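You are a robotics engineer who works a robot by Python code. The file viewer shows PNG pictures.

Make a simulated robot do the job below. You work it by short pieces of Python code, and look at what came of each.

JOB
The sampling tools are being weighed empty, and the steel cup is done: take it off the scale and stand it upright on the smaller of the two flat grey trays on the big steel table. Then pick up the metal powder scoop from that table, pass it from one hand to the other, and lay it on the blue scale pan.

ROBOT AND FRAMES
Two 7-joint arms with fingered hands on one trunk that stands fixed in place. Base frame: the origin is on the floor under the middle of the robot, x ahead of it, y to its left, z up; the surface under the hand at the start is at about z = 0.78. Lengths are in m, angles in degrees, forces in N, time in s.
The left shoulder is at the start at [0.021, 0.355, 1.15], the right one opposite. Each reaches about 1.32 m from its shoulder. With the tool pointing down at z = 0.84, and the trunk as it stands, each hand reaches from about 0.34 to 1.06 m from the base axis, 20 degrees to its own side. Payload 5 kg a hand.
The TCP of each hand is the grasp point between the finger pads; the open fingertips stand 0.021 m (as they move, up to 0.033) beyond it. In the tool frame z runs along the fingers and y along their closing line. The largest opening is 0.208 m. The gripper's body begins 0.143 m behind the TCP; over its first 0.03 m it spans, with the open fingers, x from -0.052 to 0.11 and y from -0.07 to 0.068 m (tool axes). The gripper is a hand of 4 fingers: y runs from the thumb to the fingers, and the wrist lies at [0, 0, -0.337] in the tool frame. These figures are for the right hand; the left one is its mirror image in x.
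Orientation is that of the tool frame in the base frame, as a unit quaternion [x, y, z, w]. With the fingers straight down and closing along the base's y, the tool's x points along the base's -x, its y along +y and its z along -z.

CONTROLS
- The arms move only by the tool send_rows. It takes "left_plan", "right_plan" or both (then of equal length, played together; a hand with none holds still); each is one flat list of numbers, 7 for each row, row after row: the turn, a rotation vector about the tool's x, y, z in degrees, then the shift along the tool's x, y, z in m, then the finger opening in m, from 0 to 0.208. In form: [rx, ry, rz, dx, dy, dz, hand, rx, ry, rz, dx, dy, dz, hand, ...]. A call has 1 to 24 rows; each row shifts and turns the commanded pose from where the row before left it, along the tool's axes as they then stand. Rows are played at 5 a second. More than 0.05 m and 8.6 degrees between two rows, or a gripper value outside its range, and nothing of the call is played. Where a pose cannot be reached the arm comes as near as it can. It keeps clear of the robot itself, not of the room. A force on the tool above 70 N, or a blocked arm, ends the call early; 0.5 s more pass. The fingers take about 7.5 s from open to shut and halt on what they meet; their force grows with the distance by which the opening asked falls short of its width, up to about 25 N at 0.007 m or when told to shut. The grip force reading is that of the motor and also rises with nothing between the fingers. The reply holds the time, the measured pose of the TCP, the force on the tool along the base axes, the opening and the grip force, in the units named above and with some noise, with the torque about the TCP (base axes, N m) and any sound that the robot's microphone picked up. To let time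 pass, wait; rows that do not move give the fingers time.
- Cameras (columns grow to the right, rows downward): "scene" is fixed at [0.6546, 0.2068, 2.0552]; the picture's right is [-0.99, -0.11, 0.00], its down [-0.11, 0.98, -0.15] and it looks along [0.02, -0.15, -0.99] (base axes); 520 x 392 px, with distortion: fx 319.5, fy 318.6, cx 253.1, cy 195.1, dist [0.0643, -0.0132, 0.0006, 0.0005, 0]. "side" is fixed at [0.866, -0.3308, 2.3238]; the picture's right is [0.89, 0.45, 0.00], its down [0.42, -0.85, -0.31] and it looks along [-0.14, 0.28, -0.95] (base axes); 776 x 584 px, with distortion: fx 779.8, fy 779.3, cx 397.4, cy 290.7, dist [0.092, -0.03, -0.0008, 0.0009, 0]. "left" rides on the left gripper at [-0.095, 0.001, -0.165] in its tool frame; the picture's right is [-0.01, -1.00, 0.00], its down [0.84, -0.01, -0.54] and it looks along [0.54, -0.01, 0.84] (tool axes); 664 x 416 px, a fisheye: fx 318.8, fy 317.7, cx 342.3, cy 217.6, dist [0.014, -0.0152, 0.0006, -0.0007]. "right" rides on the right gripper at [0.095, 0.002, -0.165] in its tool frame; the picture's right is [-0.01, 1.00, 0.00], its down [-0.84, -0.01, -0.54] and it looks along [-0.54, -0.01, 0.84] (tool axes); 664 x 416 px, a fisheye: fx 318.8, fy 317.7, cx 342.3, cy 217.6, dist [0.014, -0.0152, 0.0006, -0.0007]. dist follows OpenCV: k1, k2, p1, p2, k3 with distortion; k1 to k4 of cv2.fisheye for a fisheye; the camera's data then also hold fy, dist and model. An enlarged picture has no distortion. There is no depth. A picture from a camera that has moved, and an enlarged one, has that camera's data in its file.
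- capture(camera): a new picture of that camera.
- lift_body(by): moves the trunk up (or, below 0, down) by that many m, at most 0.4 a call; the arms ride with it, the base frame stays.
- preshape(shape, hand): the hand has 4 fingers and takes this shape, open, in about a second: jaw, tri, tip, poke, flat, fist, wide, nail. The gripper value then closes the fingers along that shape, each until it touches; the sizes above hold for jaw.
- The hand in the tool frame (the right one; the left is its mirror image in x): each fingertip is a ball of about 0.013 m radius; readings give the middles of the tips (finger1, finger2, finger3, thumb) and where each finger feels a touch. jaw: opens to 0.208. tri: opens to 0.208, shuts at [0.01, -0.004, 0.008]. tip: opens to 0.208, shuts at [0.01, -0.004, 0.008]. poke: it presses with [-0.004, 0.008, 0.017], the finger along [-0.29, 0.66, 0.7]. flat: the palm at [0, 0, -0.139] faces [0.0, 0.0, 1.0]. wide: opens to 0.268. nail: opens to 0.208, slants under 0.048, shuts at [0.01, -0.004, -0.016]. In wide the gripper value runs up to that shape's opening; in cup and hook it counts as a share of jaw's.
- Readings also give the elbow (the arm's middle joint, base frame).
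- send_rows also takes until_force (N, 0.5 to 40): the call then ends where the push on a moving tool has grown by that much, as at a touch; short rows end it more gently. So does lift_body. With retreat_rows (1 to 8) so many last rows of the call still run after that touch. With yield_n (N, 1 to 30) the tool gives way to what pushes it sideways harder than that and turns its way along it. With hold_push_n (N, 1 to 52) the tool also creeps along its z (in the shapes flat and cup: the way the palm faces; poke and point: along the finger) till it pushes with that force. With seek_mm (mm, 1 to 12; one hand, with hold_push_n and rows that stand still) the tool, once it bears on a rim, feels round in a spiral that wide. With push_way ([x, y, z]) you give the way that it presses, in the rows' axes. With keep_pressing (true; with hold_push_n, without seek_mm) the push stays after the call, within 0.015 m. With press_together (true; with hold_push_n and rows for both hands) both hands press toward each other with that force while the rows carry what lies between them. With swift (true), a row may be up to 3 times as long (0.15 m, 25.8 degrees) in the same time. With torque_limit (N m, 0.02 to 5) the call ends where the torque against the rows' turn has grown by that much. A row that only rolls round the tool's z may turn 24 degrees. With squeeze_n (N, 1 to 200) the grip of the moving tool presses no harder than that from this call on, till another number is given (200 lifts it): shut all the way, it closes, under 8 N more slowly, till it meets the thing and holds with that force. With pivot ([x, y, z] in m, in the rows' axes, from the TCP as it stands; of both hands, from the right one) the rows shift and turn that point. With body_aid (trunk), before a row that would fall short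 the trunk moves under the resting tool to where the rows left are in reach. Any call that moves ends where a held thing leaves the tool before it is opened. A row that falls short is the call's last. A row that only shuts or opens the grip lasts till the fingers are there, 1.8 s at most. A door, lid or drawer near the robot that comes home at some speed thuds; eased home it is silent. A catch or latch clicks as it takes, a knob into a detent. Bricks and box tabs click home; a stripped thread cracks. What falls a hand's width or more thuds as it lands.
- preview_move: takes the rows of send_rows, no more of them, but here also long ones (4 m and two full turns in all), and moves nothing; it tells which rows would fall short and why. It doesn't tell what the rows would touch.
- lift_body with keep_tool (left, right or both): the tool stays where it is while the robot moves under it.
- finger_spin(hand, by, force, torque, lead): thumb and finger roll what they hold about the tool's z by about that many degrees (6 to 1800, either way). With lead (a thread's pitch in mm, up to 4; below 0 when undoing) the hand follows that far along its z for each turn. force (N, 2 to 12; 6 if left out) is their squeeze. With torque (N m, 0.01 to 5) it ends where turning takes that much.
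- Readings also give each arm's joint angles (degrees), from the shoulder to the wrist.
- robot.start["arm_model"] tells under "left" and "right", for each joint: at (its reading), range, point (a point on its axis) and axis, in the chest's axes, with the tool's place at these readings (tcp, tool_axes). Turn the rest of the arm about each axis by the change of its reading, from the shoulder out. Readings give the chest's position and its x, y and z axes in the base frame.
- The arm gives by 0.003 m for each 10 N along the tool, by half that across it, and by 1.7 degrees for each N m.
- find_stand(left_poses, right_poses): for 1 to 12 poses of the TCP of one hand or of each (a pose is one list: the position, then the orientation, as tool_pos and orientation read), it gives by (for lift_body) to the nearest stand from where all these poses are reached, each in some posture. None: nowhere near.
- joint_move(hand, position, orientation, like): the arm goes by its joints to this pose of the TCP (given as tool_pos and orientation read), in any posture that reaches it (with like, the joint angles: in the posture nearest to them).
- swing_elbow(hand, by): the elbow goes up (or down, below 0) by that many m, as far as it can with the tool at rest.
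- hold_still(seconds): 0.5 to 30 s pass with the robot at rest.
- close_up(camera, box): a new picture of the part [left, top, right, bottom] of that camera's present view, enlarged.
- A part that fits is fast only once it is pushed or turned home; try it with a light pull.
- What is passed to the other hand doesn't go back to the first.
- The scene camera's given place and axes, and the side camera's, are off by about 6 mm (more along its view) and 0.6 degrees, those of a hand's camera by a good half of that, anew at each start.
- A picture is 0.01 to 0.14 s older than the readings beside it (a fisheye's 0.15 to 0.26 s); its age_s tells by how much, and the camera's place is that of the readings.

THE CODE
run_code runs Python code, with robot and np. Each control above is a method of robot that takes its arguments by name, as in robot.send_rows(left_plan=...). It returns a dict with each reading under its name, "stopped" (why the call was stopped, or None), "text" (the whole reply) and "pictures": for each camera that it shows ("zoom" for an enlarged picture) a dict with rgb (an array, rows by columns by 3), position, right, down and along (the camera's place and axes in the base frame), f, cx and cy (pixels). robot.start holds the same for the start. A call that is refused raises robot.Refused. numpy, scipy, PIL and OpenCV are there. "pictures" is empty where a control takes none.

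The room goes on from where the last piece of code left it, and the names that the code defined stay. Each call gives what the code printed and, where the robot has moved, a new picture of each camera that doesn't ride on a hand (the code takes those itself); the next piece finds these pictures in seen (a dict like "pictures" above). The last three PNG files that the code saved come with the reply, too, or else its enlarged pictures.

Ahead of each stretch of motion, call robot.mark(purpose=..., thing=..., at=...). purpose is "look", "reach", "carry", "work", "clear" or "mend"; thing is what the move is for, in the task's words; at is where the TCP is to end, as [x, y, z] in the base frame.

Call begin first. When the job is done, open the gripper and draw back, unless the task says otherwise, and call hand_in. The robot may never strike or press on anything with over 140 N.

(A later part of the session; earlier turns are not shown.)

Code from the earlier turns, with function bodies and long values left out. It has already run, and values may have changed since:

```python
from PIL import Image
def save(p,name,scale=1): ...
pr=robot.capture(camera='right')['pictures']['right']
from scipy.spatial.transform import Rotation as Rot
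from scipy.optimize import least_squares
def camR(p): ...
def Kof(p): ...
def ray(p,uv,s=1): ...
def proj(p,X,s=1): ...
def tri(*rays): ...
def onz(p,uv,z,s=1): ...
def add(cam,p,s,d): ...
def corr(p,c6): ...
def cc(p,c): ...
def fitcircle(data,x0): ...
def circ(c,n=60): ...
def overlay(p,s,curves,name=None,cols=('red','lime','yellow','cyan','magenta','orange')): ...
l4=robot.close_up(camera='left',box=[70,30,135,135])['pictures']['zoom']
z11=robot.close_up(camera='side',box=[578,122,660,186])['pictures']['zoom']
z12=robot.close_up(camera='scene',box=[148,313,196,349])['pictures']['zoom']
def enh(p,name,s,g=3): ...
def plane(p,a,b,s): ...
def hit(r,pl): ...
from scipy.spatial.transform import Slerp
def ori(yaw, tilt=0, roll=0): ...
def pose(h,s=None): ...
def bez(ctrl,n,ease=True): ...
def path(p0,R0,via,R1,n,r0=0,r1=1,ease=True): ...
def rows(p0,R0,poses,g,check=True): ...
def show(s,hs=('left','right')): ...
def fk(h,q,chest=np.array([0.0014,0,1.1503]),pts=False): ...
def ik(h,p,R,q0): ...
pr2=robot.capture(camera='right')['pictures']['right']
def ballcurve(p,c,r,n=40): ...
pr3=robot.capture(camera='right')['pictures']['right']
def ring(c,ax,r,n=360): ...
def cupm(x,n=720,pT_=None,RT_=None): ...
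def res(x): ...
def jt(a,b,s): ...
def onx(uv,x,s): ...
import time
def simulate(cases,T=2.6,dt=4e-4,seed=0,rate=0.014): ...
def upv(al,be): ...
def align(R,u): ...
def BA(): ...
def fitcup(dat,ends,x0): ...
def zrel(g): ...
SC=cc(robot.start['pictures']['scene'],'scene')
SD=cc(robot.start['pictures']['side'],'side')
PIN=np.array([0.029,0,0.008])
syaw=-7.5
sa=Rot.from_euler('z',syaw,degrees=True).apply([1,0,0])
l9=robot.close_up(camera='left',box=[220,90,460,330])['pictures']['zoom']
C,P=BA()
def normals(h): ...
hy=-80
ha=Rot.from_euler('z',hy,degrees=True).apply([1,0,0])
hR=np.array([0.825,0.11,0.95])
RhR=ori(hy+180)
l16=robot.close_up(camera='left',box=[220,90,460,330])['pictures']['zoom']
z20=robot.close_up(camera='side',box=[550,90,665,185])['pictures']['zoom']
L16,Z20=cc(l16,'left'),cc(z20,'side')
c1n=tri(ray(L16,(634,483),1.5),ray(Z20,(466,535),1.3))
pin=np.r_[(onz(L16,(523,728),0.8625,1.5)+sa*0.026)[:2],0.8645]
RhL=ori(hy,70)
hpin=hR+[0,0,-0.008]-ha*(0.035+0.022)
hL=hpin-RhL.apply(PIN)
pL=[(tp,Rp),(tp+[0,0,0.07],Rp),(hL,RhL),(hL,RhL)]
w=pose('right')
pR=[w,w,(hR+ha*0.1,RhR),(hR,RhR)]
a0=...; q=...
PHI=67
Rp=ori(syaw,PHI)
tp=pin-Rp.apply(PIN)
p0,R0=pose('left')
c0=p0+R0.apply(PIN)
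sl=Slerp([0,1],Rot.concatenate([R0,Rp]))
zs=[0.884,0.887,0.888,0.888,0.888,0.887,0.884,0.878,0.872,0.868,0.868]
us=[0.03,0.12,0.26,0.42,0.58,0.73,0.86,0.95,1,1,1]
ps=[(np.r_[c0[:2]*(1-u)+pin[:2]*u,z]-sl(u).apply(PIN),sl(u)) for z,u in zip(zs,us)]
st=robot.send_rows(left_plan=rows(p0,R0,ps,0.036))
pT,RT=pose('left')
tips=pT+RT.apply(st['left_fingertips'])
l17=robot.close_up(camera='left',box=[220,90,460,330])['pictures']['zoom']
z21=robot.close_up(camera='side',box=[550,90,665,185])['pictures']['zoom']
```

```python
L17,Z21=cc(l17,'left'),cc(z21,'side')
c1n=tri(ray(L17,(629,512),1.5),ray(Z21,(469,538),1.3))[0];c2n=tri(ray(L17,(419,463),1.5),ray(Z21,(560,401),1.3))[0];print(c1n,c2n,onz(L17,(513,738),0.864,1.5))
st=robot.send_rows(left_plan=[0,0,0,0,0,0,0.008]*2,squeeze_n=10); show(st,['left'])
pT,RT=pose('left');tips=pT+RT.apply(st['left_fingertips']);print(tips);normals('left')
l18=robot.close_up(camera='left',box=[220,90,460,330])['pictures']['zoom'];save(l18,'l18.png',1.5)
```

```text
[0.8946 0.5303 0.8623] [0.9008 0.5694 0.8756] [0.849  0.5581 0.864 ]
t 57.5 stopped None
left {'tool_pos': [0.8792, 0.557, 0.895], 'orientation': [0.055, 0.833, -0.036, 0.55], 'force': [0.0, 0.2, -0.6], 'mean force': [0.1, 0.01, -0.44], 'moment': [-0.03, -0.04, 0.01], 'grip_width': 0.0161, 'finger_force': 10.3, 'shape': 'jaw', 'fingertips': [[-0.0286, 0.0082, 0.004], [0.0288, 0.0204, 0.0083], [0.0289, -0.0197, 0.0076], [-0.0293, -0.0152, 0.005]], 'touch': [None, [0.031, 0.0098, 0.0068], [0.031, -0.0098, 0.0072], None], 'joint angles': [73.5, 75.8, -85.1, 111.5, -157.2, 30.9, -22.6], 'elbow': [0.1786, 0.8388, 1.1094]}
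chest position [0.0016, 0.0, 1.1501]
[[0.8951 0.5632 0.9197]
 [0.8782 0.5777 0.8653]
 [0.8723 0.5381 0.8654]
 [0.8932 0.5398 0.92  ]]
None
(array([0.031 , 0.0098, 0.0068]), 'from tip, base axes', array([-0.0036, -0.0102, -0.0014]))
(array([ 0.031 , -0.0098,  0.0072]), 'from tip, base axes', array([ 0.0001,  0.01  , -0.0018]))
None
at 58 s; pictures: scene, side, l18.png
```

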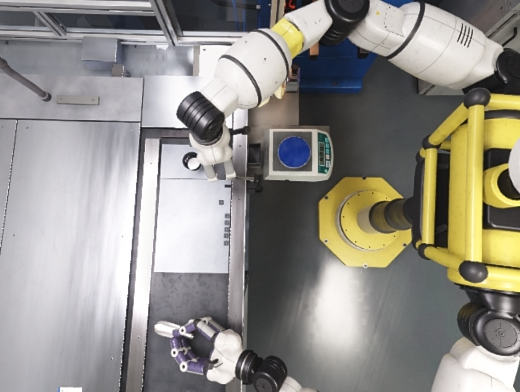

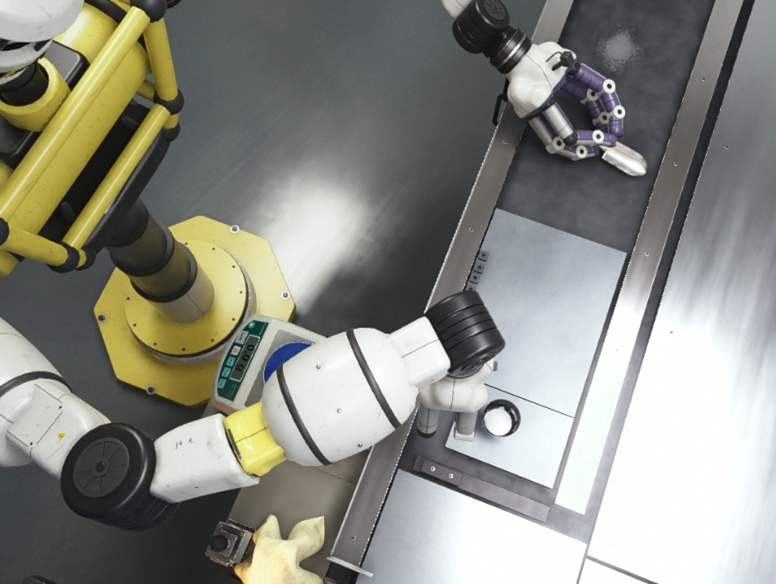

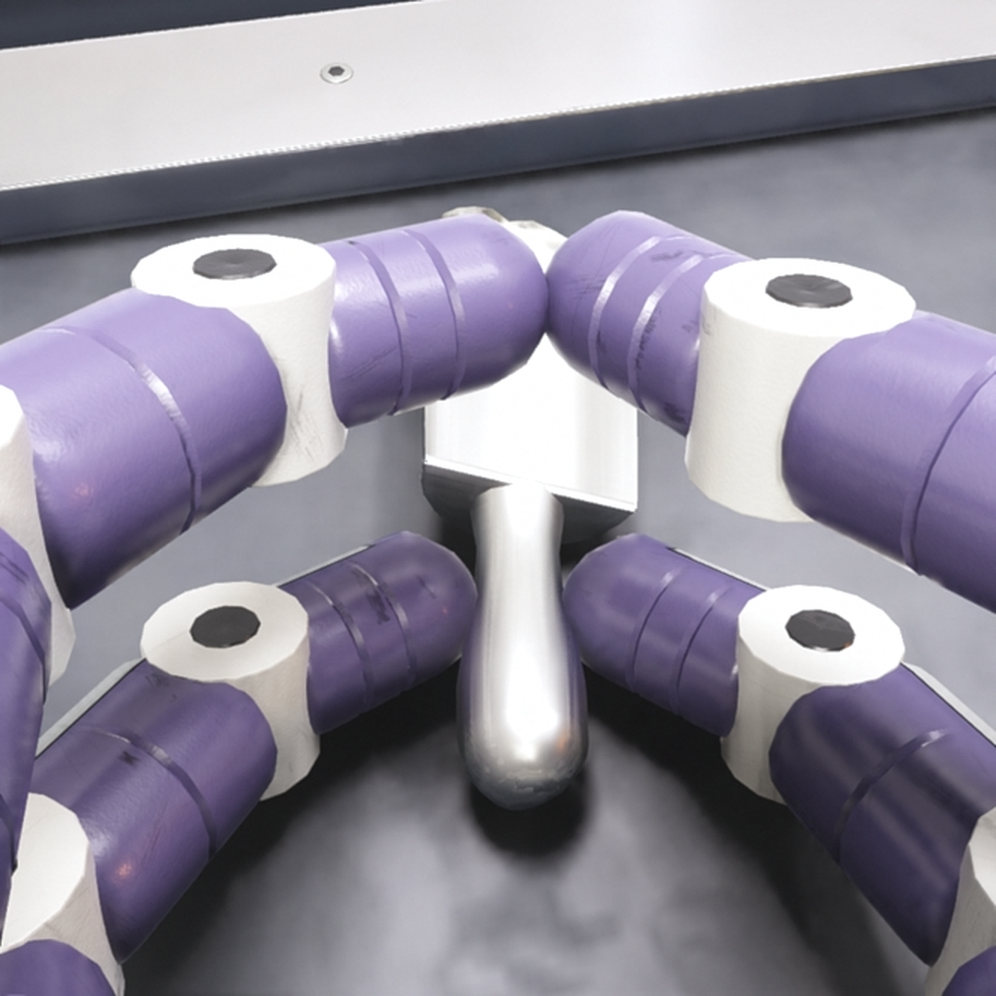

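```python
RhL=ori(hy,PHI); hL=hpin-RhL.apply(PIN)
robot.mark(purpose='carry',thing='metal powder scoop',at=[float(v) for v in hL])
p0,R0=pose('left')
ps=[(p0+[0,0,dz],R0) for dz in (0.001,0.003,0.006,0.009,0.012,0.014)]
st=robot.send_rows(left_plan=rows(p0,R0,ps,0.008)); show(st,['left'])
pT,RT=pose('left');tips=pT+RT.apply(st['left_fingertips']);print(tips);normals('left')
l19=robot.close_up(camera='left',box=[220,90,460,330])['pictures']['zoom'];save(l19,'l19.png',1.5)
z22=robot.close_up(camera='side',box=[550,90,665,185])['pictures']['zoom'];save(z22,'z22.png',1.3)
```

```text
t 59.7 stopped None
left {'tool_pos': [0.8806, 0.5558, 0.9095], 'orientation': [0.055, 0.833, -0.036, 0.55], 'force': [0.1, 0.1, 0.1], 'moment': [0.02, 0.02, 0.0], 'grip_width': 0.0162, 'finger_force': 10.0, 'shape': 'jaw', 'fingertips': [[-0.0286, 0.0082, 0.004], [0.0288, 0.0204, 0.0083], [0.029, -0.0191, 0.0079], [-0.0293, -0.0152, 0.005]], 'touch': [None, [0.0307, 0.01, 0.0068], [0.0326, -0.0101, 0.0076], None], 'joint angles': [76.6, 76.1, -87.2, 111.9, -155.2, 31.3, -23.7], 'elbow': [0.1741, 0.8407, 1.1132]}
chest position [0.0017, 0.0, 1.1504]
[[0.8965 0.562  0.9342]
 [0.8796 0.5765 0.8798]
 [0.874  0.5374 0.8797]
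 [0.8946 0.5386 0.9345]]
None
(array([0.0307, 0.01  , 0.0068]), 'from tip, base axes', array([-0.0035, -0.01  , -0.0012]))
(array([ 0.0326, -0.0101,  0.0076]), 'from tip, base axes', array([-0.0005,  0.0091, -0.0032]))
None
at 61 s; pictures: scene, side, l19.png, z22.png
```

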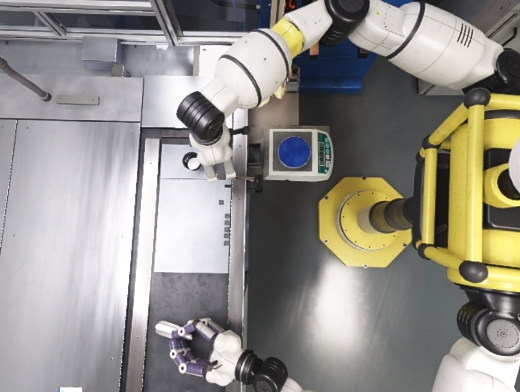

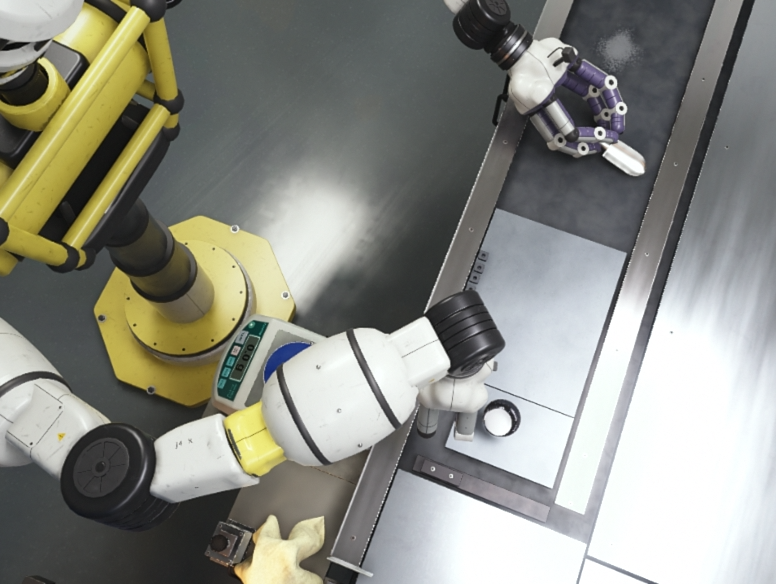

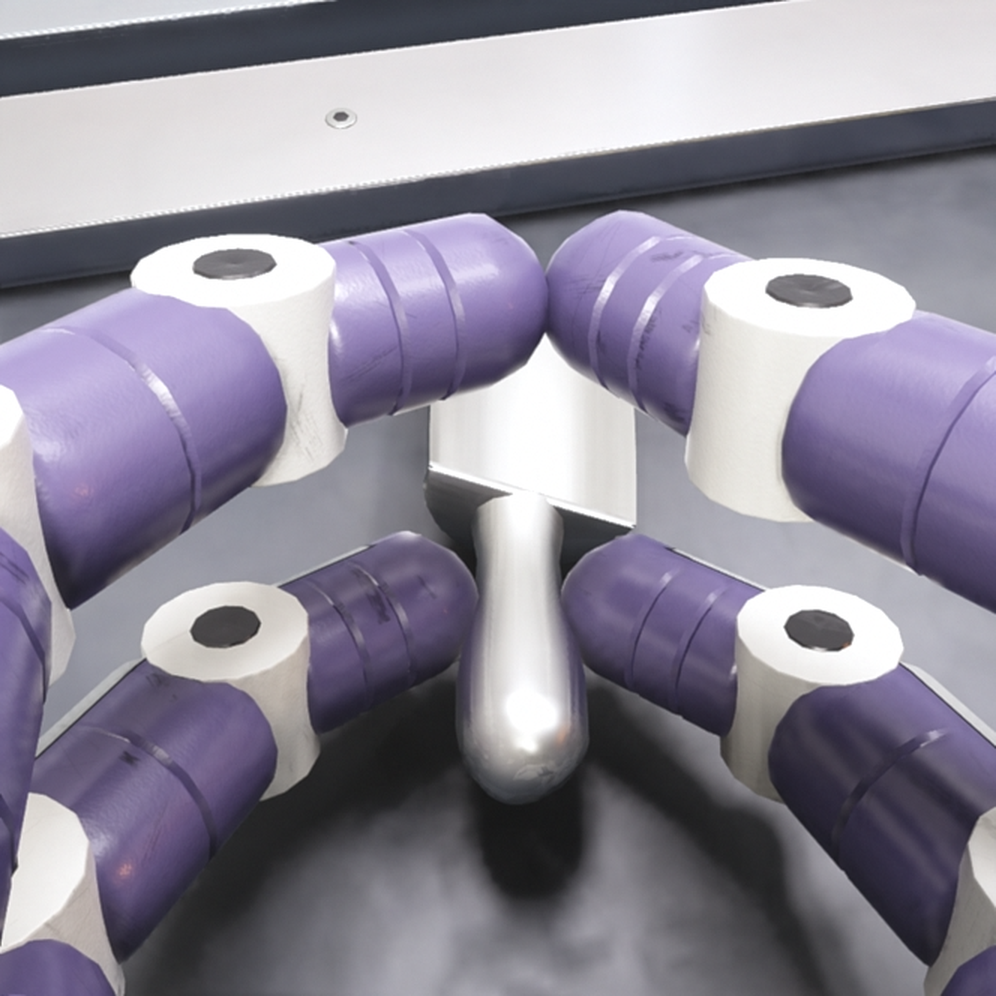

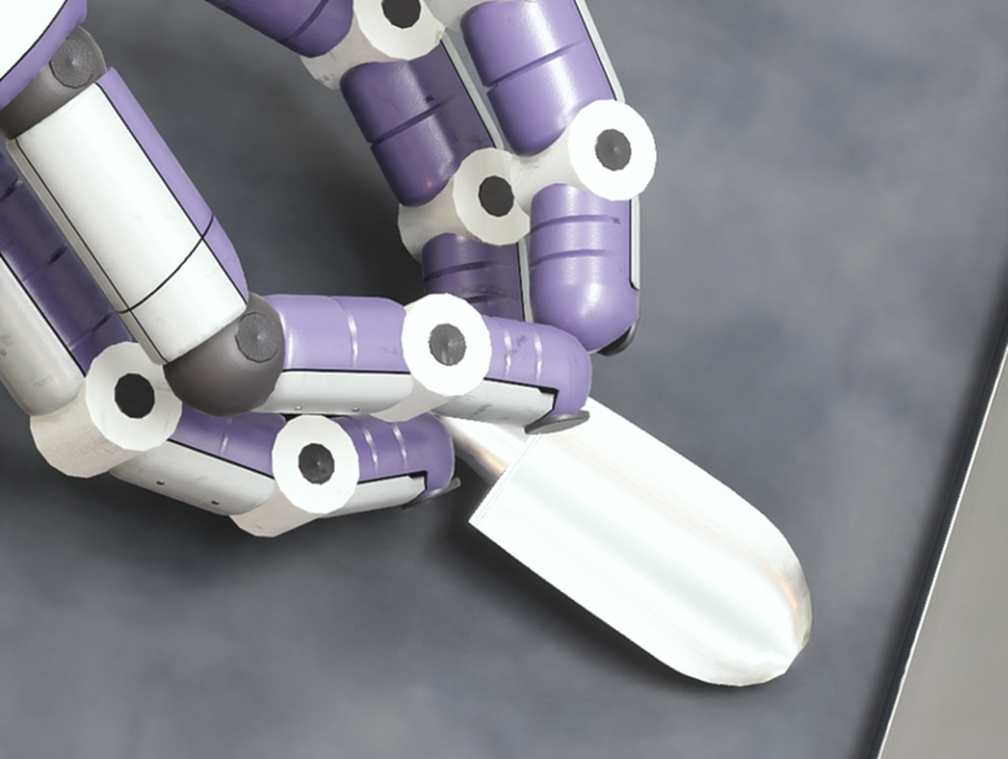

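```python
l20=robot.close_up(camera='left',box=[220,90,460,330])['pictures']['zoom']
z23=robot.close_up(camera='side',box=[550,90,665,185])['pictures']['zoom']
def crop(p,b,s): return Image.fromarray(p['rgb']).crop(b).resize((int((b[2]-b[0])*s),int((b[3]-b[1])*s)),Image.LANCZOS)
b=(260,280,440,560);im=Image.new('RGB',(3*540,840))
for i,p in enumerate((l18,l19,l20)): im.paste(crop(p,b,3),(540*i,0))
im.save('cmp.png'); save(z23,'z23.png',1.3)
print(tri(ray(cc(l19,'left'),(635,526),1.5),ray(cc(z22,'side'),(470,520),1.3)))
z24=robot.close_up(camera='scene',box=[148,310,208,355])['pictures']['zoom'];save(z24,'z24.png',2)
```

```text
(array([0.8929, 0.5286, 0.8738]), [0.001, 0.001])
at 64 s; pictures: cmp.png, z23.png, z24.png
```

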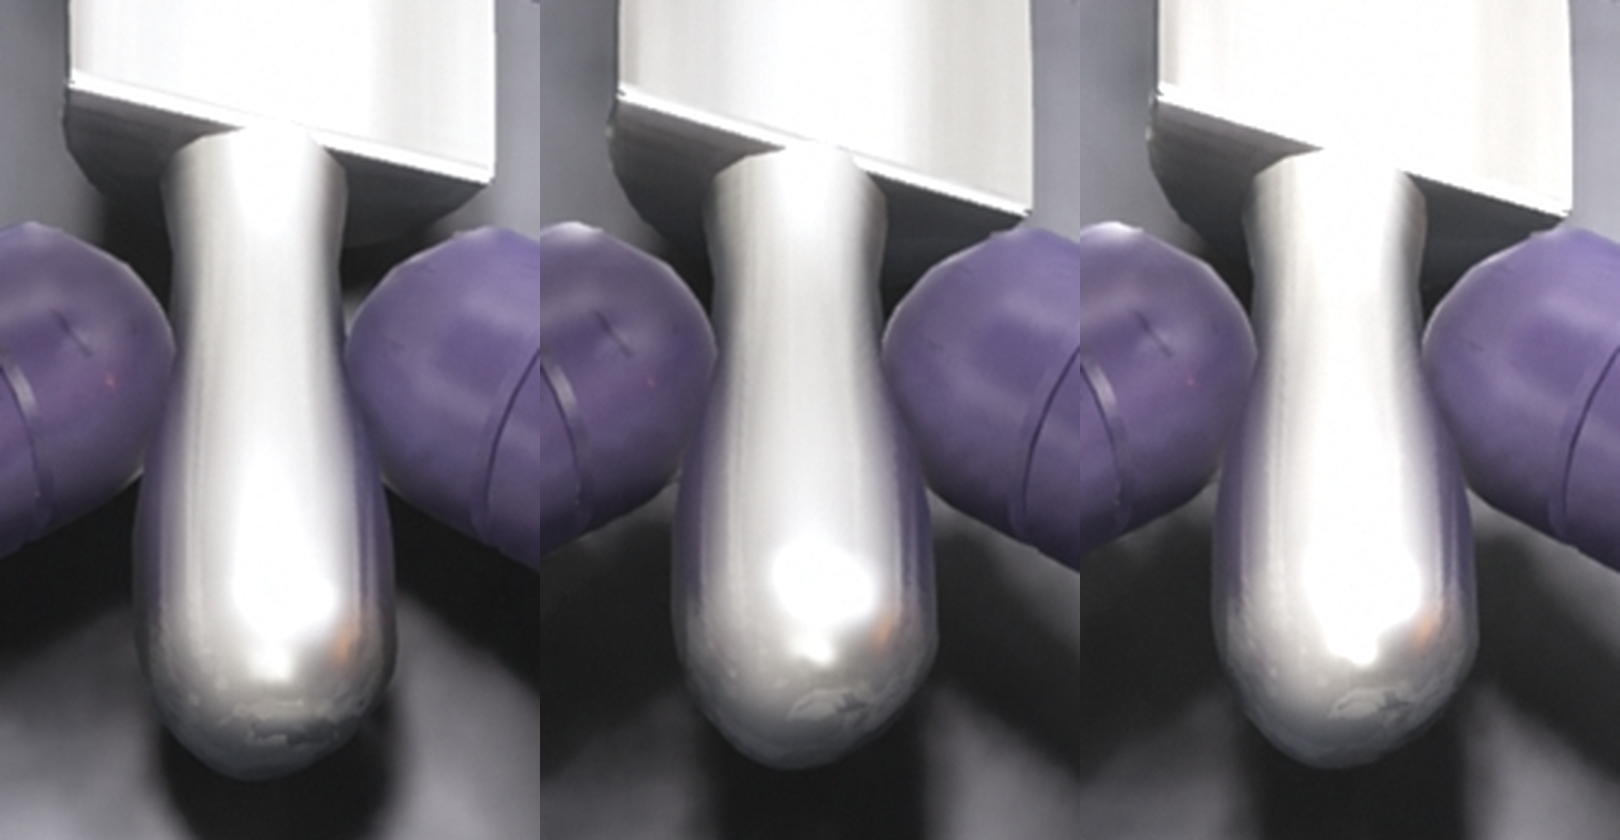

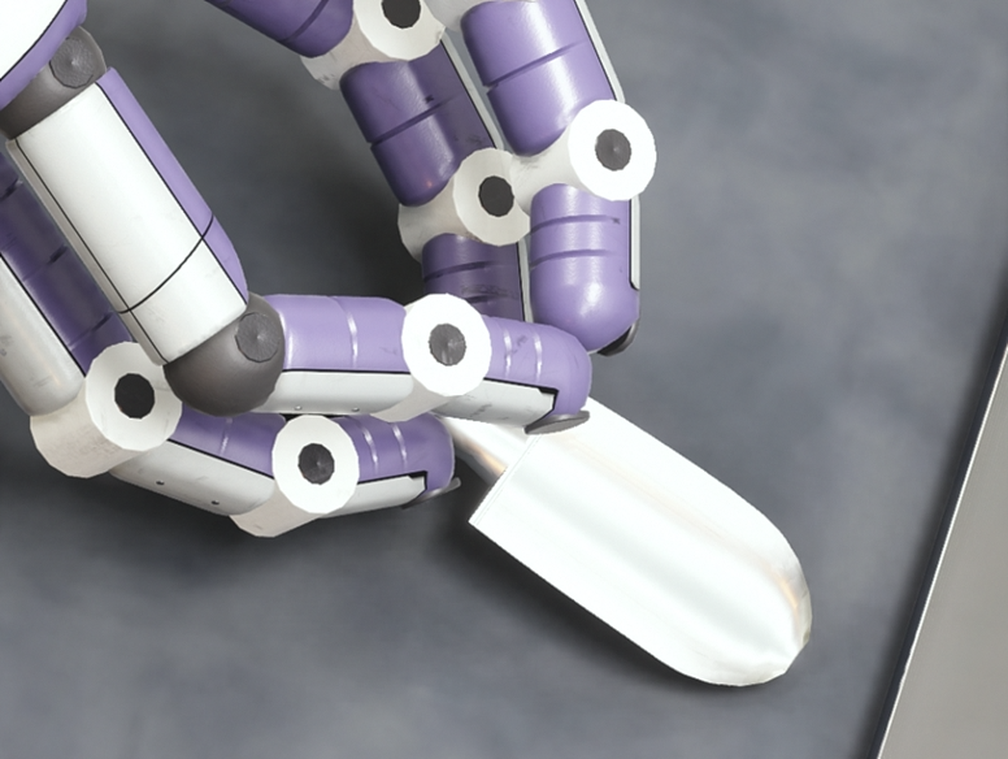

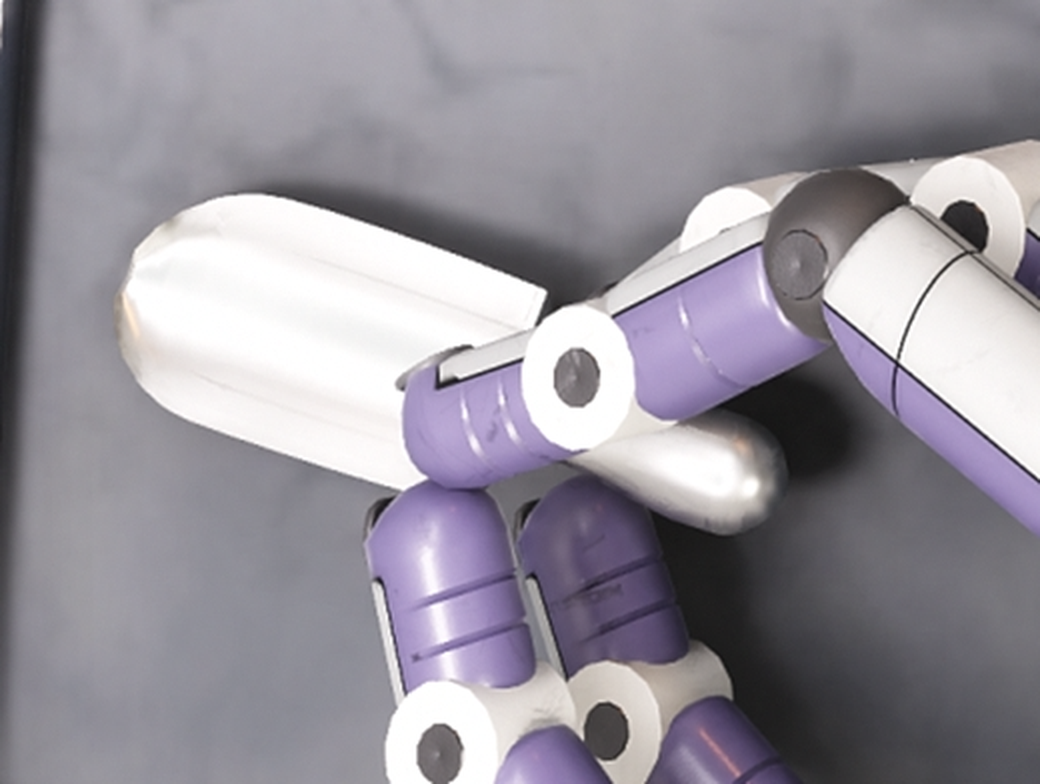

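```python
from scipy import ndimage as ndi
def sdf(p,seed,s,th=185):
    g=np.asarray(p['rgb']).astype(float).max(2); m=ndi.binary_fill_holes(ndi.binary_closing(g>th,iterations=2)); lab,_=ndi.label(m)
    m=lab==lab[int(seed[1]/s),int(seed[0]/s)]
    return ndi.gaussian_filter(ndi.distance_transform_edt(~m)-ndi.distance_transform_edt(m),1)
views=[(cc(z11,'side'),sdf(z11,(700,500),1.5)),(cc(z12,'scene'),sdf(z12,(350,350),2)),(cc(l4,'left'),sdf(l4,(520,450),1.5)),(cc(l9,'left'),sdf(l9,(580,350),1.7,205))]
O=(P['c1']+P['c2'])/2; ey=P['c2']-P['c1'];print('w',np.linalg.norm(ey));ey/=np.linalg.norm(ey)
ss=np.array([0.006,0.02,0.035,0.05,0.057,0.064,0.07,0.076])
def frame(a):
    ex=np.array([np.cos(a),np.sin(a),0]);e2=ey-(ey@ex)*ex;e2/=np.linalg.norm(e2);return ex,e2,np.cross(ex,e2)
def res(x):
    ex,e2,ez=frame(x[0]);w=x[1:9];h=x[9:17];r=[]
    for sg in (1,-1):
        X=O+np.outer(ss,ex)+np.outer(sg*w,e2)+np.outer(h,ez)
        for p,d in views:
            uv=proj(p,X);r+=list(ndi.map_coordinates(d,[uv[:,1],uv[:,0]],order=1)/p['f']*((O-p['position'])@p['along'])*1000)
    return r
s_=least_squares(res,np.r_[np.radians(-7.5),np.full(8,0.021),np.zeros(8)],x_scale=0.002)
print(np.degrees(s_.x[0]),np.abs(s_.fun).mean());print(np.c_[ss,s_.x[1:9],s_.x[9:17]])
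ex,e2,ez=frame(s_.x[0]);print('ball in scoop frame',np.array([ex,e2,ez])@(P['ball']-O))
RIM=np.c_[ss,s_.x[1:9],s_.x[9:17]]
```

```text
w 0.04237322916100305
-7.353136358558818 0.29301317808187227
[[ 0.006   0.0217 -0.0013]
 [ 0.02    0.0223 -0.0011]
 [ 0.035   0.0226 -0.0009]
 [ 0.05    0.0226 -0.001 ]
 [ 0.057   0.0225 -0.0023]
 [ 0.064   0.0219 -0.0042]
 [ 0.07    0.0205 -0.0063]
 [ 0.076   0.0176 -0.0085]]
ball in scoop frame [-0.0486 -0.0001 -0.0061]
at 64 s; pictures: none, as the robot has not moved
```

```python
p0,R0=pose('left'); c0=p0+R0.apply(PIN)
sm=lambda u: (lambda v:3*v*v-2*v**3)(np.clip(u,0,1))
Ls=0.110
def pinrel(u):
    psi=np.radians(8+76*u); d=Ls*np.cos(np.radians(8))-0.056*sm(u/0.85)
    return sa*(d-Ls*np.cos(psi))+np.array([0,0,Ls*np.sin(psi)+0.010*np.cos(psi)])
ps=[]
for k in range(1,16):
    u=0.4*k/15+0.6*sm(k/15); R=ori(syaw,67-57*u); ps.append((c0+pinrel(u)-pinrel(0)-R.apply(PIN),R))
c1_=c0+pinrel(1)-pinrel(0)
for dz,ph in ((0.004,9),(0.010,8),(0.017,7),(0.022,6)):
    R=ori(syaw,ph); ps.append((c1_+[0,0,dz]-R.apply(PIN),R))
plan=rows(p0,R0,ps,0.008); pv=robot.preview_move(left_plan=plan)['text'];print(pv,c1_)
if 'every row' in pv:
    robot.mark(purpose='carry',thing='metal powder scoop',at=[0.83,0.35,1.10])
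    st=robot.send_rows(left_plan=plan); show(st,['left'])
    pT,RT=pose('left');tips=pT+RT.apply(st['left_fingertips']);print(tips);normals('left')
    l21=robot.close_up(camera='left',box=[220,60,460,300])['pictures']['zoom'];save(l21,'l21.png',1.5)
    u=proj(SD,tips[1:3].mean(0)-[0,0,0.04])[0]
    z25=robot.close_up(camera='side',box=[int(u[0]-65),int(u[1]-50),int(u[0]+65),int(u[1]+50)])['pictures']['zoom'];save(z25,'z25.png',1.3)
```

```text
every row is in reach
left fingertips at the last pose, as now bent (base frame): [[0.974, 0.552, 0.998], [0.919, 0.57, 0.988], [0.914, 0.532, 0.988], [0.971, 0.528, 0.997]] [0.9177 0.5509 0.9649]
t 70.0 stopped None
left {'tool_pos': [0.9437, 0.5466, 1.0008], 'orientation': [0.067, 0.996, -0.006, 0.055], 'force': [0.0, 1.2, -1.8], 'moment': [-0.01, -0.01, 0.0], 'grip_width': 0.0161, 'finger_force': 10.0, 'shape': 'jaw', 'fingertips': [[-0.0286, 0.0082, 0.004], [0.0288, 0.0204, 0.0083], [0.0284, -0.0185, 0.0071], [-0.029, -0.014, 0.0047]], 'touch': [None, [0.0333, 0.0106, 0.0075], [0.0317, -0.0096, 0.0062], None], 'joint angles': [102.4, 35.1, -91.2, 47.5, -86.7, 94.9, -85.2], 'elbow': [0.4481, 0.6178, 1.2419]}
chest position [0.0016, 0.0, 1.1501]
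[[0.9734 0.5508 0.9999]
 [0.919  0.5705 0.9893]
 [0.914  0.5319 0.9907]
 [0.9709 0.5288 0.9994]]
None
(array([0.0333, 0.0106, 0.0075]), 'from tip, base axes', array([-0.0058, -0.0091,  0.0003]))
(array([ 0.0317, -0.0096,  0.0062]), 'from tip, base axes', array([-0.0022,  0.0093,  0.0005]))
None
at 71 s; pictures: scene, side, l21.png, z25.png
```

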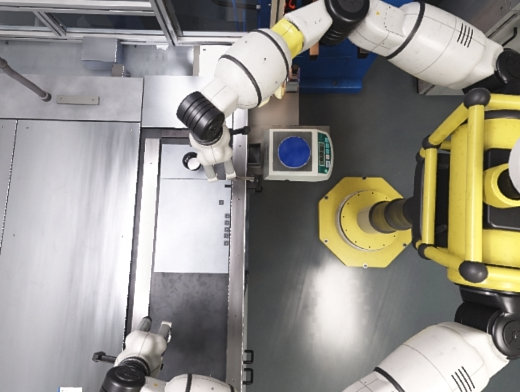

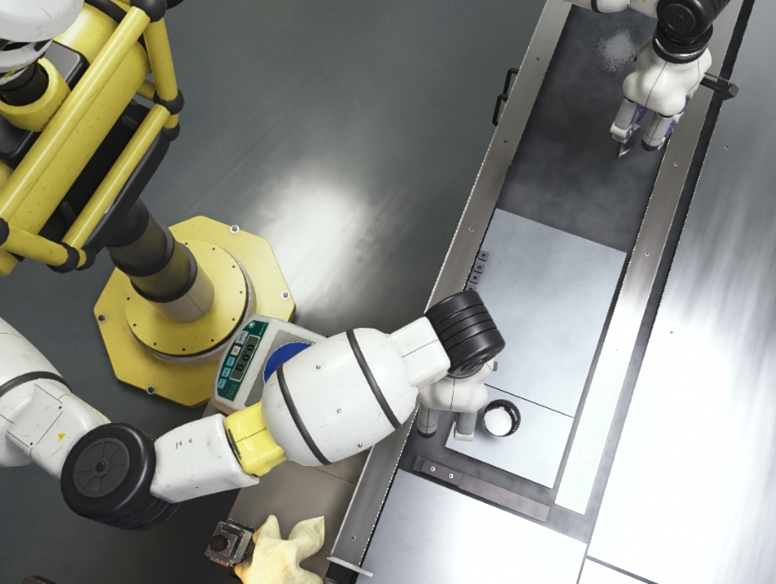

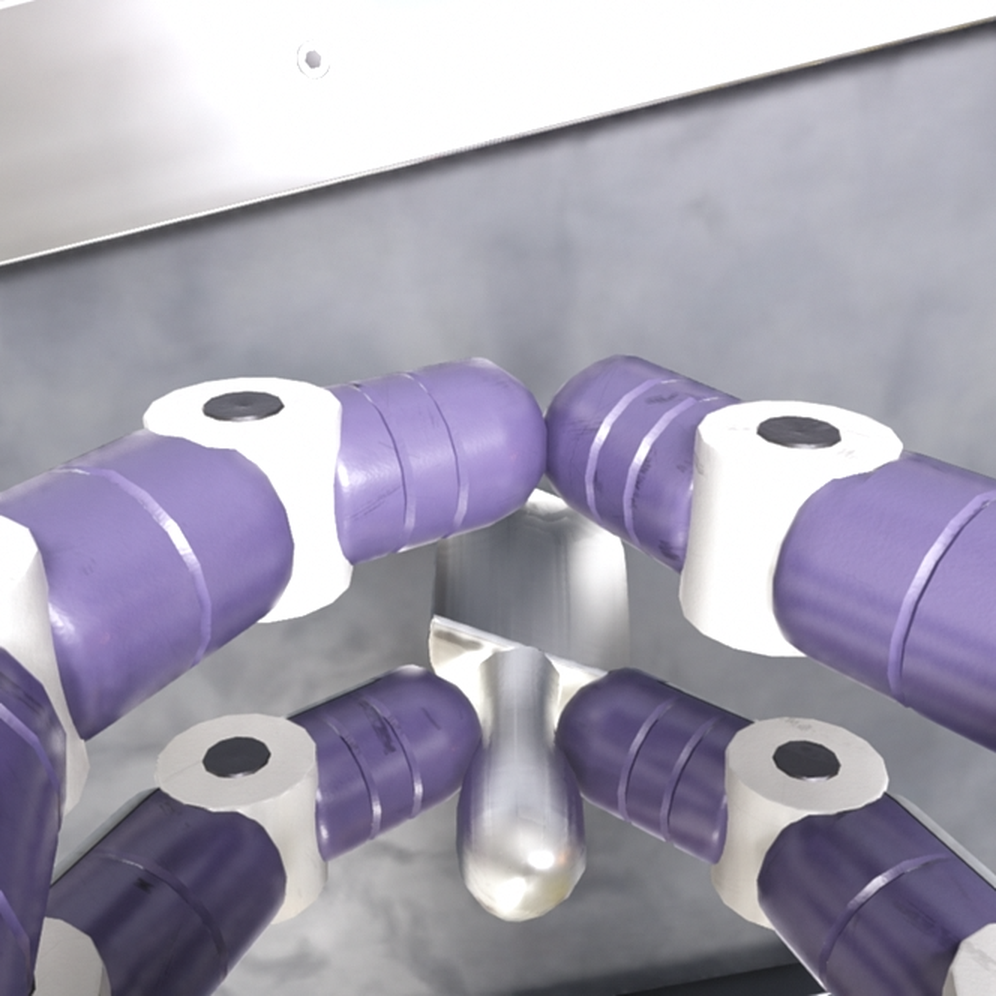

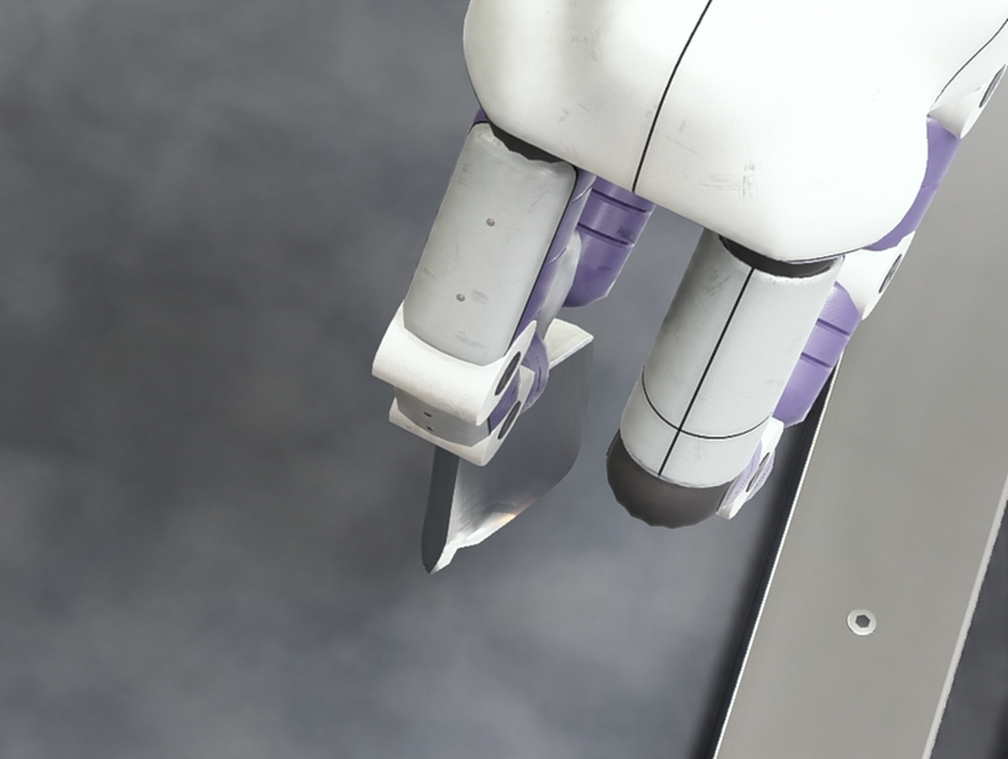

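```python
pics=[]
for i in range(3):
    pics.append(robot.close_up(camera='left',box=[220,60,460,300])['pictures']['zoom']); time.sleep(0.13)
b=(260,300,440,640);im=Image.new('RGB',(4*396,748))
for i,p in enumerate([l21]+pics): im.paste(crop(p,b,2.2),(396*i,0))
im.save('cmp.png')
z26=robot.close_up(camera='side',box=[int(u[0]-65),int(u[1]-50),int(u[0]+65),int(u[1]+50)])['pictures']['zoom'];save(z26,'z26.png',1.3)
pr5=robot.capture(camera='right')['pictures']['right']; u2=proj(cc(pr5,'right'),tips[1:3].mean(0)-[0,0,0.04])[0];print(u2)
r9=robot.close_up(camera='right',box=[int(u2[0]-45),int(u2[1]-45),int(u2[0]+45),int(u2[1]+45)])['pictures']['zoom'];save(r9,'r9.png',1.3)
c2n=tri(ray(cc(l21,'left'),(432,617),1.5),ray(cc(z25,'side'),(594,339),1.3));print(c2n,RT.inv().apply(c2n[0]-pT))
```

```text
[629.6439 323.4416]
Traceback (most recent call last):
  File "code51", line 10, in <module>
    r9=robot.close_up(camera='right',box=[int(u2[0]-45),int(u2[1]-45),int(u2[0]+45),int(u2[1]+45)])['pictures']['zoom'];save(r9,'r9.png',1.3)
       ~~~~~~~~~~~~~~^^^^^^^^^^^^^^^^^^^^^^^^^^^^^^^^^^^^^^^^^^^^^^^^^^^^^^^^^^^^^^^^^^^^^^^^^^^^^^
Refused: 674 is not a number from 0 to 664
at 75 s; pictures: cmp.png, z26.png
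```

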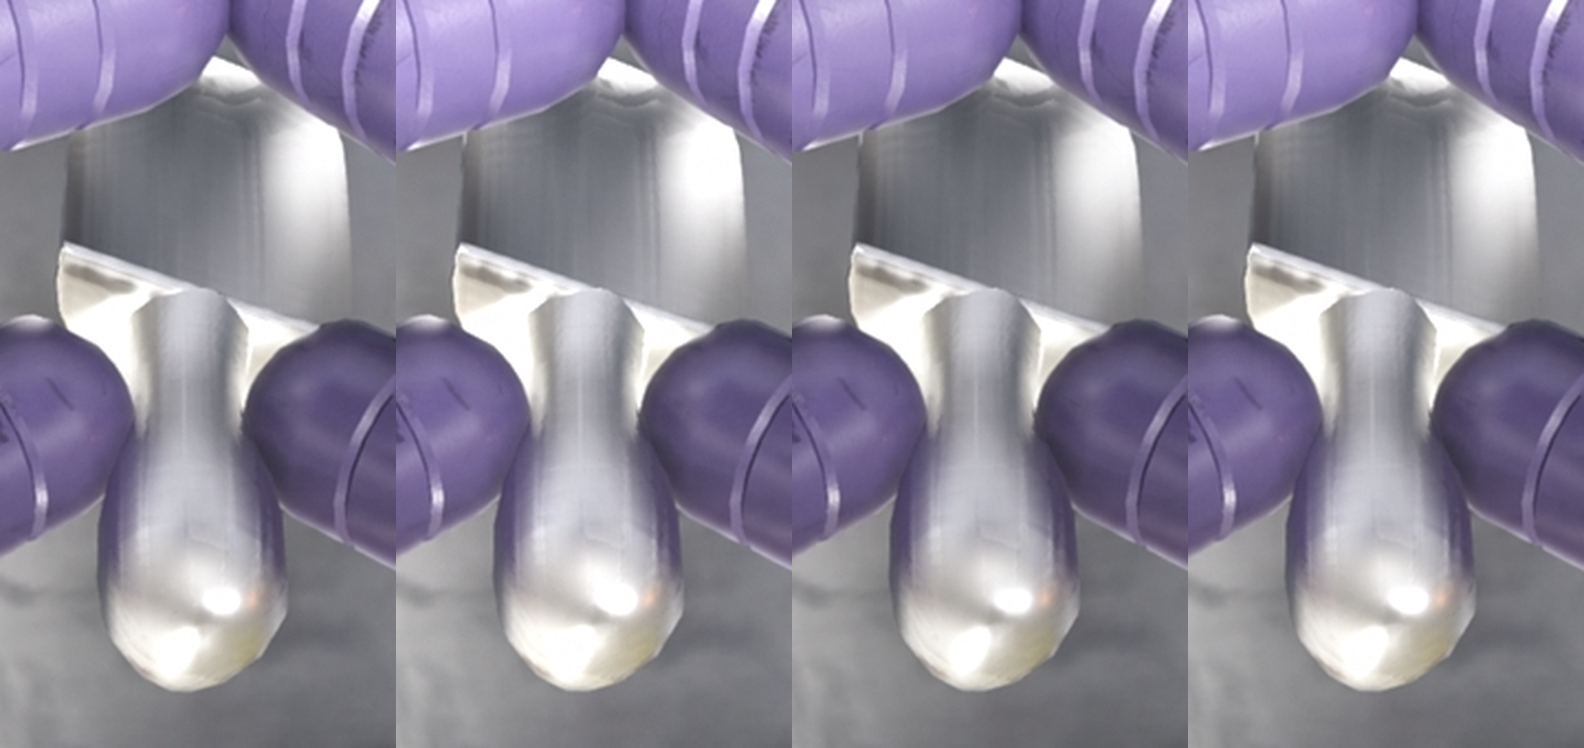

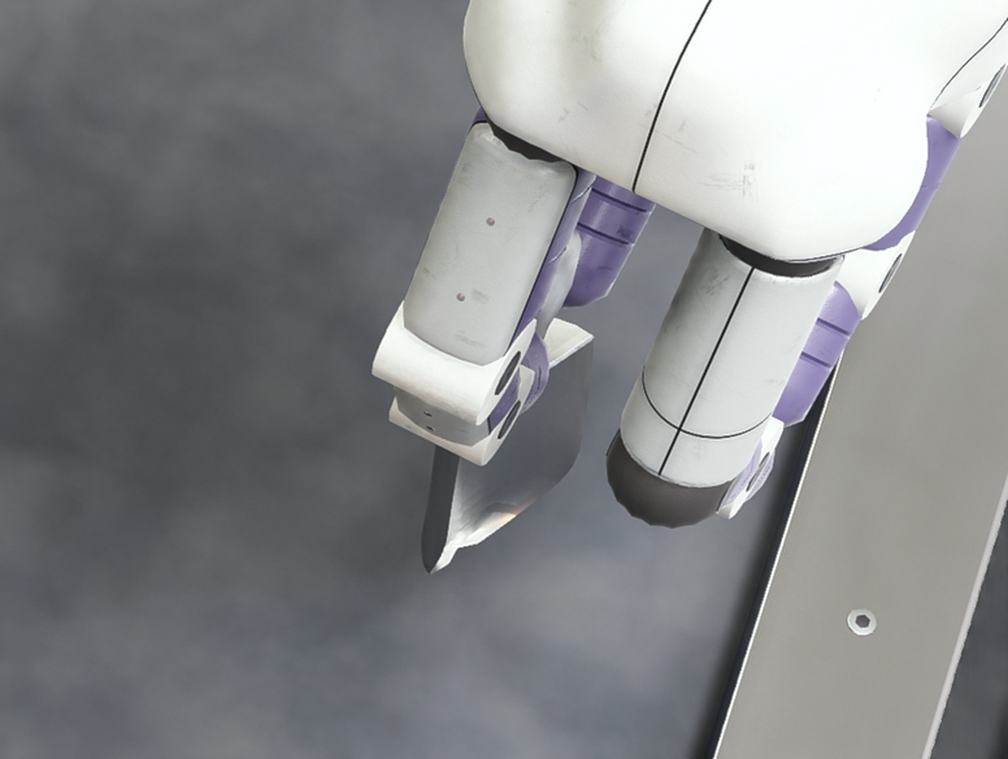

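```python
# scoop model, frame: x toward tip, y toward corner c2, z out of the open side
ss=np.linspace(0,0.076,300); rw=np.interp(ss,np.r_[0,RIM[:,0]],np.r_[0.0212,RIM[:,1]]); rh=np.interp(ss,np.r_[0,RIM[:,0]],np.r_[0,RIM[:,2]])
MOD={'c1':np.array([[0,-0.0212,0]]),'c2':np.array([[0,0.0212,0]]),'ball':np.array([[-0.0486,0,-0.0061]]),'r1':np.c_[ss,-rw,rh],'r2':np.c_[ss,rw,rh],'back':np.c_[np.zeros(200),np.linspace(-.0212,.0212,200),np.zeros(200)]}
def fitscoop(dat,O0,R0_):
    def res(x):
        R=R0_*Rot.from_rotvec(x[3:]);r=[]
        for p,s,d,w in dat:
            k=np.linalg.norm(O0-p['position'])/p['f']/s*1000
            for n,pts in d.items():
                uv=proj(p,O0+x[:3]+R.apply(MOD[n]),s)
                if len(uv)==1: r+=list((uv[0]-pts)*k*w)
                else:
                    for a in pts:
                        i=int(np.clip(np.argmin(np.linalg.norm(uv-a,axis=1)),2,len(uv)-3));t=uv[i+2]-uv[i-2];t/=np.linalg.norm(t);e=a-uv[i];r.append((t[0]*e[1]-t[1]*e[0])*k*w)
        return r
    s_=least_squares(res,np.zeros(6),x_scale=[.003]*3+[.05]*3);R=R0_*Rot.from_rotvec(s_.x[3:])
    print('O',O0+s_.x[:3],'axes',R.as_matrix().T,'res mm',np.round(s_.fun,1));return O0+s_.x[:3],R
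Rg=Rot.from_euler('z',syaw,degrees=True)*Rot.from_euler('y',85,degrees=True)*Rot.from_euler('x',22,degrees=True)
Os,Rs=fitscoop([(cc(l21,'left'),1.5,{'c2':(432,617),'ball':(521,857),'back':[(500,638),(604,670)],'r1':[(624,550),(628,620)],'r2':[(436,560)]},1),(cc(z25,'side'),1.3,{'c2':(594,339),'r2':[(586,410),(578,460),(555,487)],'r1':[(457,470),(449,530)],'back':[(548,371)]},0.5)],tips[1:3].mean(0)-[0,0,0.022],Rg)
OsL=RT.inv().apply(Os-pT);RsL=RT.inv()*Rs;print('handle axis at pinch, tool',OsL+RsL.apply([-0.022,0,-0.0061]))
RhL=ori(-78,6);hL=np.array([0.83,0.36,1.09])-RhL.apply(PIN)
Oh,Rh=hL+RhL.apply(OsL),RhL*RsL
GR={'down':Rot.from_matrix(np.diag([1,-1,-1.])),'up':Rot.from_matrix(np.diag([-1,1,-1.]))}
for nm,G in GR.items():
    RhR=Rh*G;hR=Oh+Rh.apply([0.035,0,0.005]);zt=RhR.apply([0,0,1]);print(nm,hR,zt)
    Rpl=align(RhR,[0,0,-1])
    w=pose('right');pR=[(hR-zt*0.06,RhR),(hR,RhR),(hR-zt*0.06,RhR),(np.array([0.552,-0.17,0.903]),Rpl)]
    print(robot.preview_move(left_plan=rows(*pose('left'),[(hL,RhL)]*4,0.008,False),right_plan=rows(*w,pR,0.07,False))['text'],np.degrees((w[1].inv()*RhR).magnitude()))
    q=np.array(st['right_joint angles']);a0=w
    for p,R in pR:
        for pi,Ri in path(*a0,[p],R,8): q,a,b=ik('right',pi,Ri,q)
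        a0=(p,R);J=fk('right',q,pts=True)[2];print(q.round(),round(a,1),'elbow',J[3],'wrist',J[5])
```

```text
O [0.9217 0.5441 0.9646] axes [[ 0.2331 -0.0619 -0.9705]
 [ 0.4578  0.8874  0.0533]
 [ 0.8579 -0.4567  0.2352]] res mm [ 0.4  0.3 -0.1 -0.3  0.1  0.1  0.1 -0.1  0.3  0.1 -0.  -0.  -0.1  0.3 -0.   0.1 -0.1]
handle axis at pinch, tool [ 0.0339 -0.0026  0.0126]
down [0.8263 0.3398 1.032 ] [ 0.1414  0.9633 -0.2283]
every row is in reach
left fingertips at the last pose, as now bent (base frame): [[0.852, 0.305, 1.097], [0.85, 0.364, 1.088], [0.812, 0.356, 1.089], [0.829, 0.3, 1.096]]
right fingertips at the last pose, as now bent (base frame): [[0.491, -0.194, 0.895], [0.497, -0.136, 0.895], [0.611, -0.146, 0.895], [0.606, -0.205, 0.895]] 97.13400861871723
[  71.   10.  -63.   77.  104.  -38. -131.] 0.0 elbow [ 0.5064 -0.4144  1.0004] wrist [ 0.7701 -0.0427  1.1227]
[  71.    4.  -64.   70.  103.  -37. -133.] 0.0 elbow [ 0.5103 -0.3579  1.0015] wrist [0.7786 0.0151 1.109 ]
[  71.   10.  -63.   77.  104.  -38. -131.] 0.0 elbow [ 0.5064 -0.4144  1.0004] wrist [ 0.7701 -0.0427  1.1227]
[ 98.  37. -88. 118.  99. -93. -93.] 0.0 elbow [ 0.4481 -0.6295  1.213 ] wrist [ 0.552  -0.17    1.2401]
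up [0.8263 0.3398 1.032 ] [ 0.1414  0.9633 -0.2283]
every row is in reach
left fingertips at the last pose, as now bent (base frame): [[0.852, 0.305, 1.097], [0.85, 0.364, 1.088], [0.812, 0.356, 1.089], [0.829, 0.3, 1.096]]
right fingertips at the last pose, as now bent (base frame): [[0.612, -0.146, 0.895], [0.607, -0.204, 0.895], [0.492, -0.194, 0.895], [0.498, -0.135, 0.895]] 130.35747241937193
[ 84.  14. -84.  77. 132. -25.  37.] 0.0 elbow [ 0.5223 -0.4437  1.1008] wrist [ 0.7701 -0.0428  1.1226]
[ 83.   7. -84.  70. 131. -25.  35.] 0.0 elbow [ 0.5283 -0.3846  1.0923] wrist [0.7786 0.015  1.1089]
[ 84.  14. -84.  77. 132. -25.  37.] 0.0 elbow [ 0.5223 -0.4437  1.1009] wrist [ 0.7701 -0.0428  1.1226]
[ 130.   28. -126.  118.  117.  -63.   77.] 0.0 elbow [ 0.3887 -0.5675  1.4352] wrist [ 0.5519 -0.1701  1.2401]
at 78 s; pictures: scene, side
```

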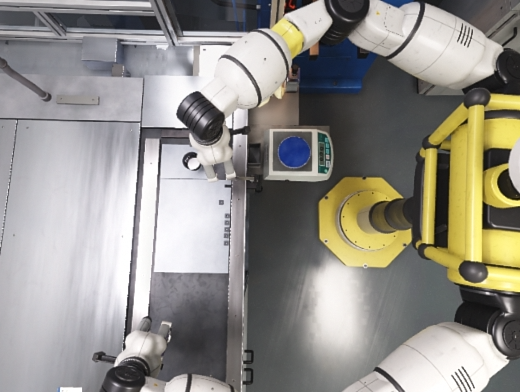

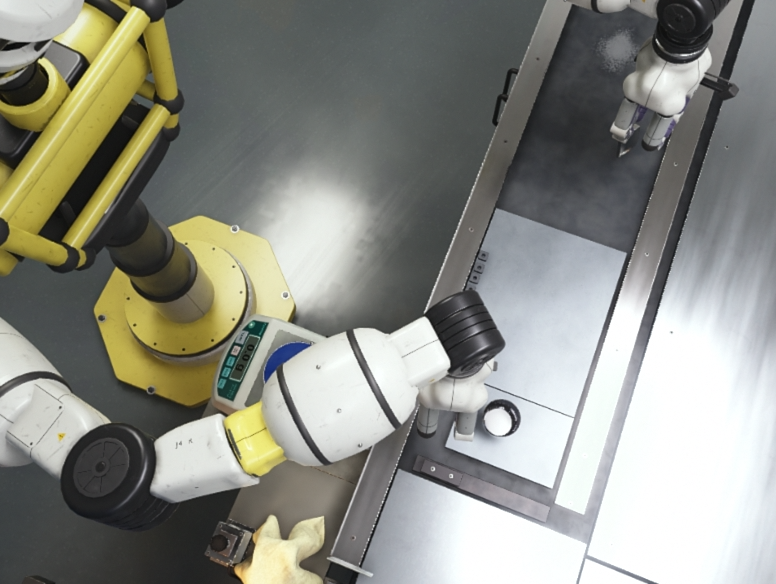

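```python
PR,PR2,PR3=cc(pr,'right'),cc(pr2,'right'),cc(pr3,'right')
print('bar end',tri(ray(PR,(305,147),1.7),ray(PR2,(160,290),2),ray(PR3,(165,325),2)))
print('knob',tri(ray(PR,(422,243),1.7),ray(PR3,(120,557),2),ray(SD,(219,541))))
print('rag',tri(ray(PR,(600,295),1.7),ray(SD,(323,517))))
print('bar2',tri(ray(PR,(245,3),1.7),ray(SC,(727,112),2)))
```

```text
bar end (array([ 0.5029, -0.6947,  0.6232]), [0.0119, 0.0207, 0.0303])
knob (array([ 0.5831, -0.4687,  0.9124]), [0.0036, 0.0018, 0.0025])
rag (array([ 0.7103, -0.3569,  0.784 ]), [0.001, 0.001])
bar2 (array([ 0.2155, -0.8194,  0.4806]), [0.0082, 0.0082])
at 78 s; pictures: none, as the robot has not moved
```

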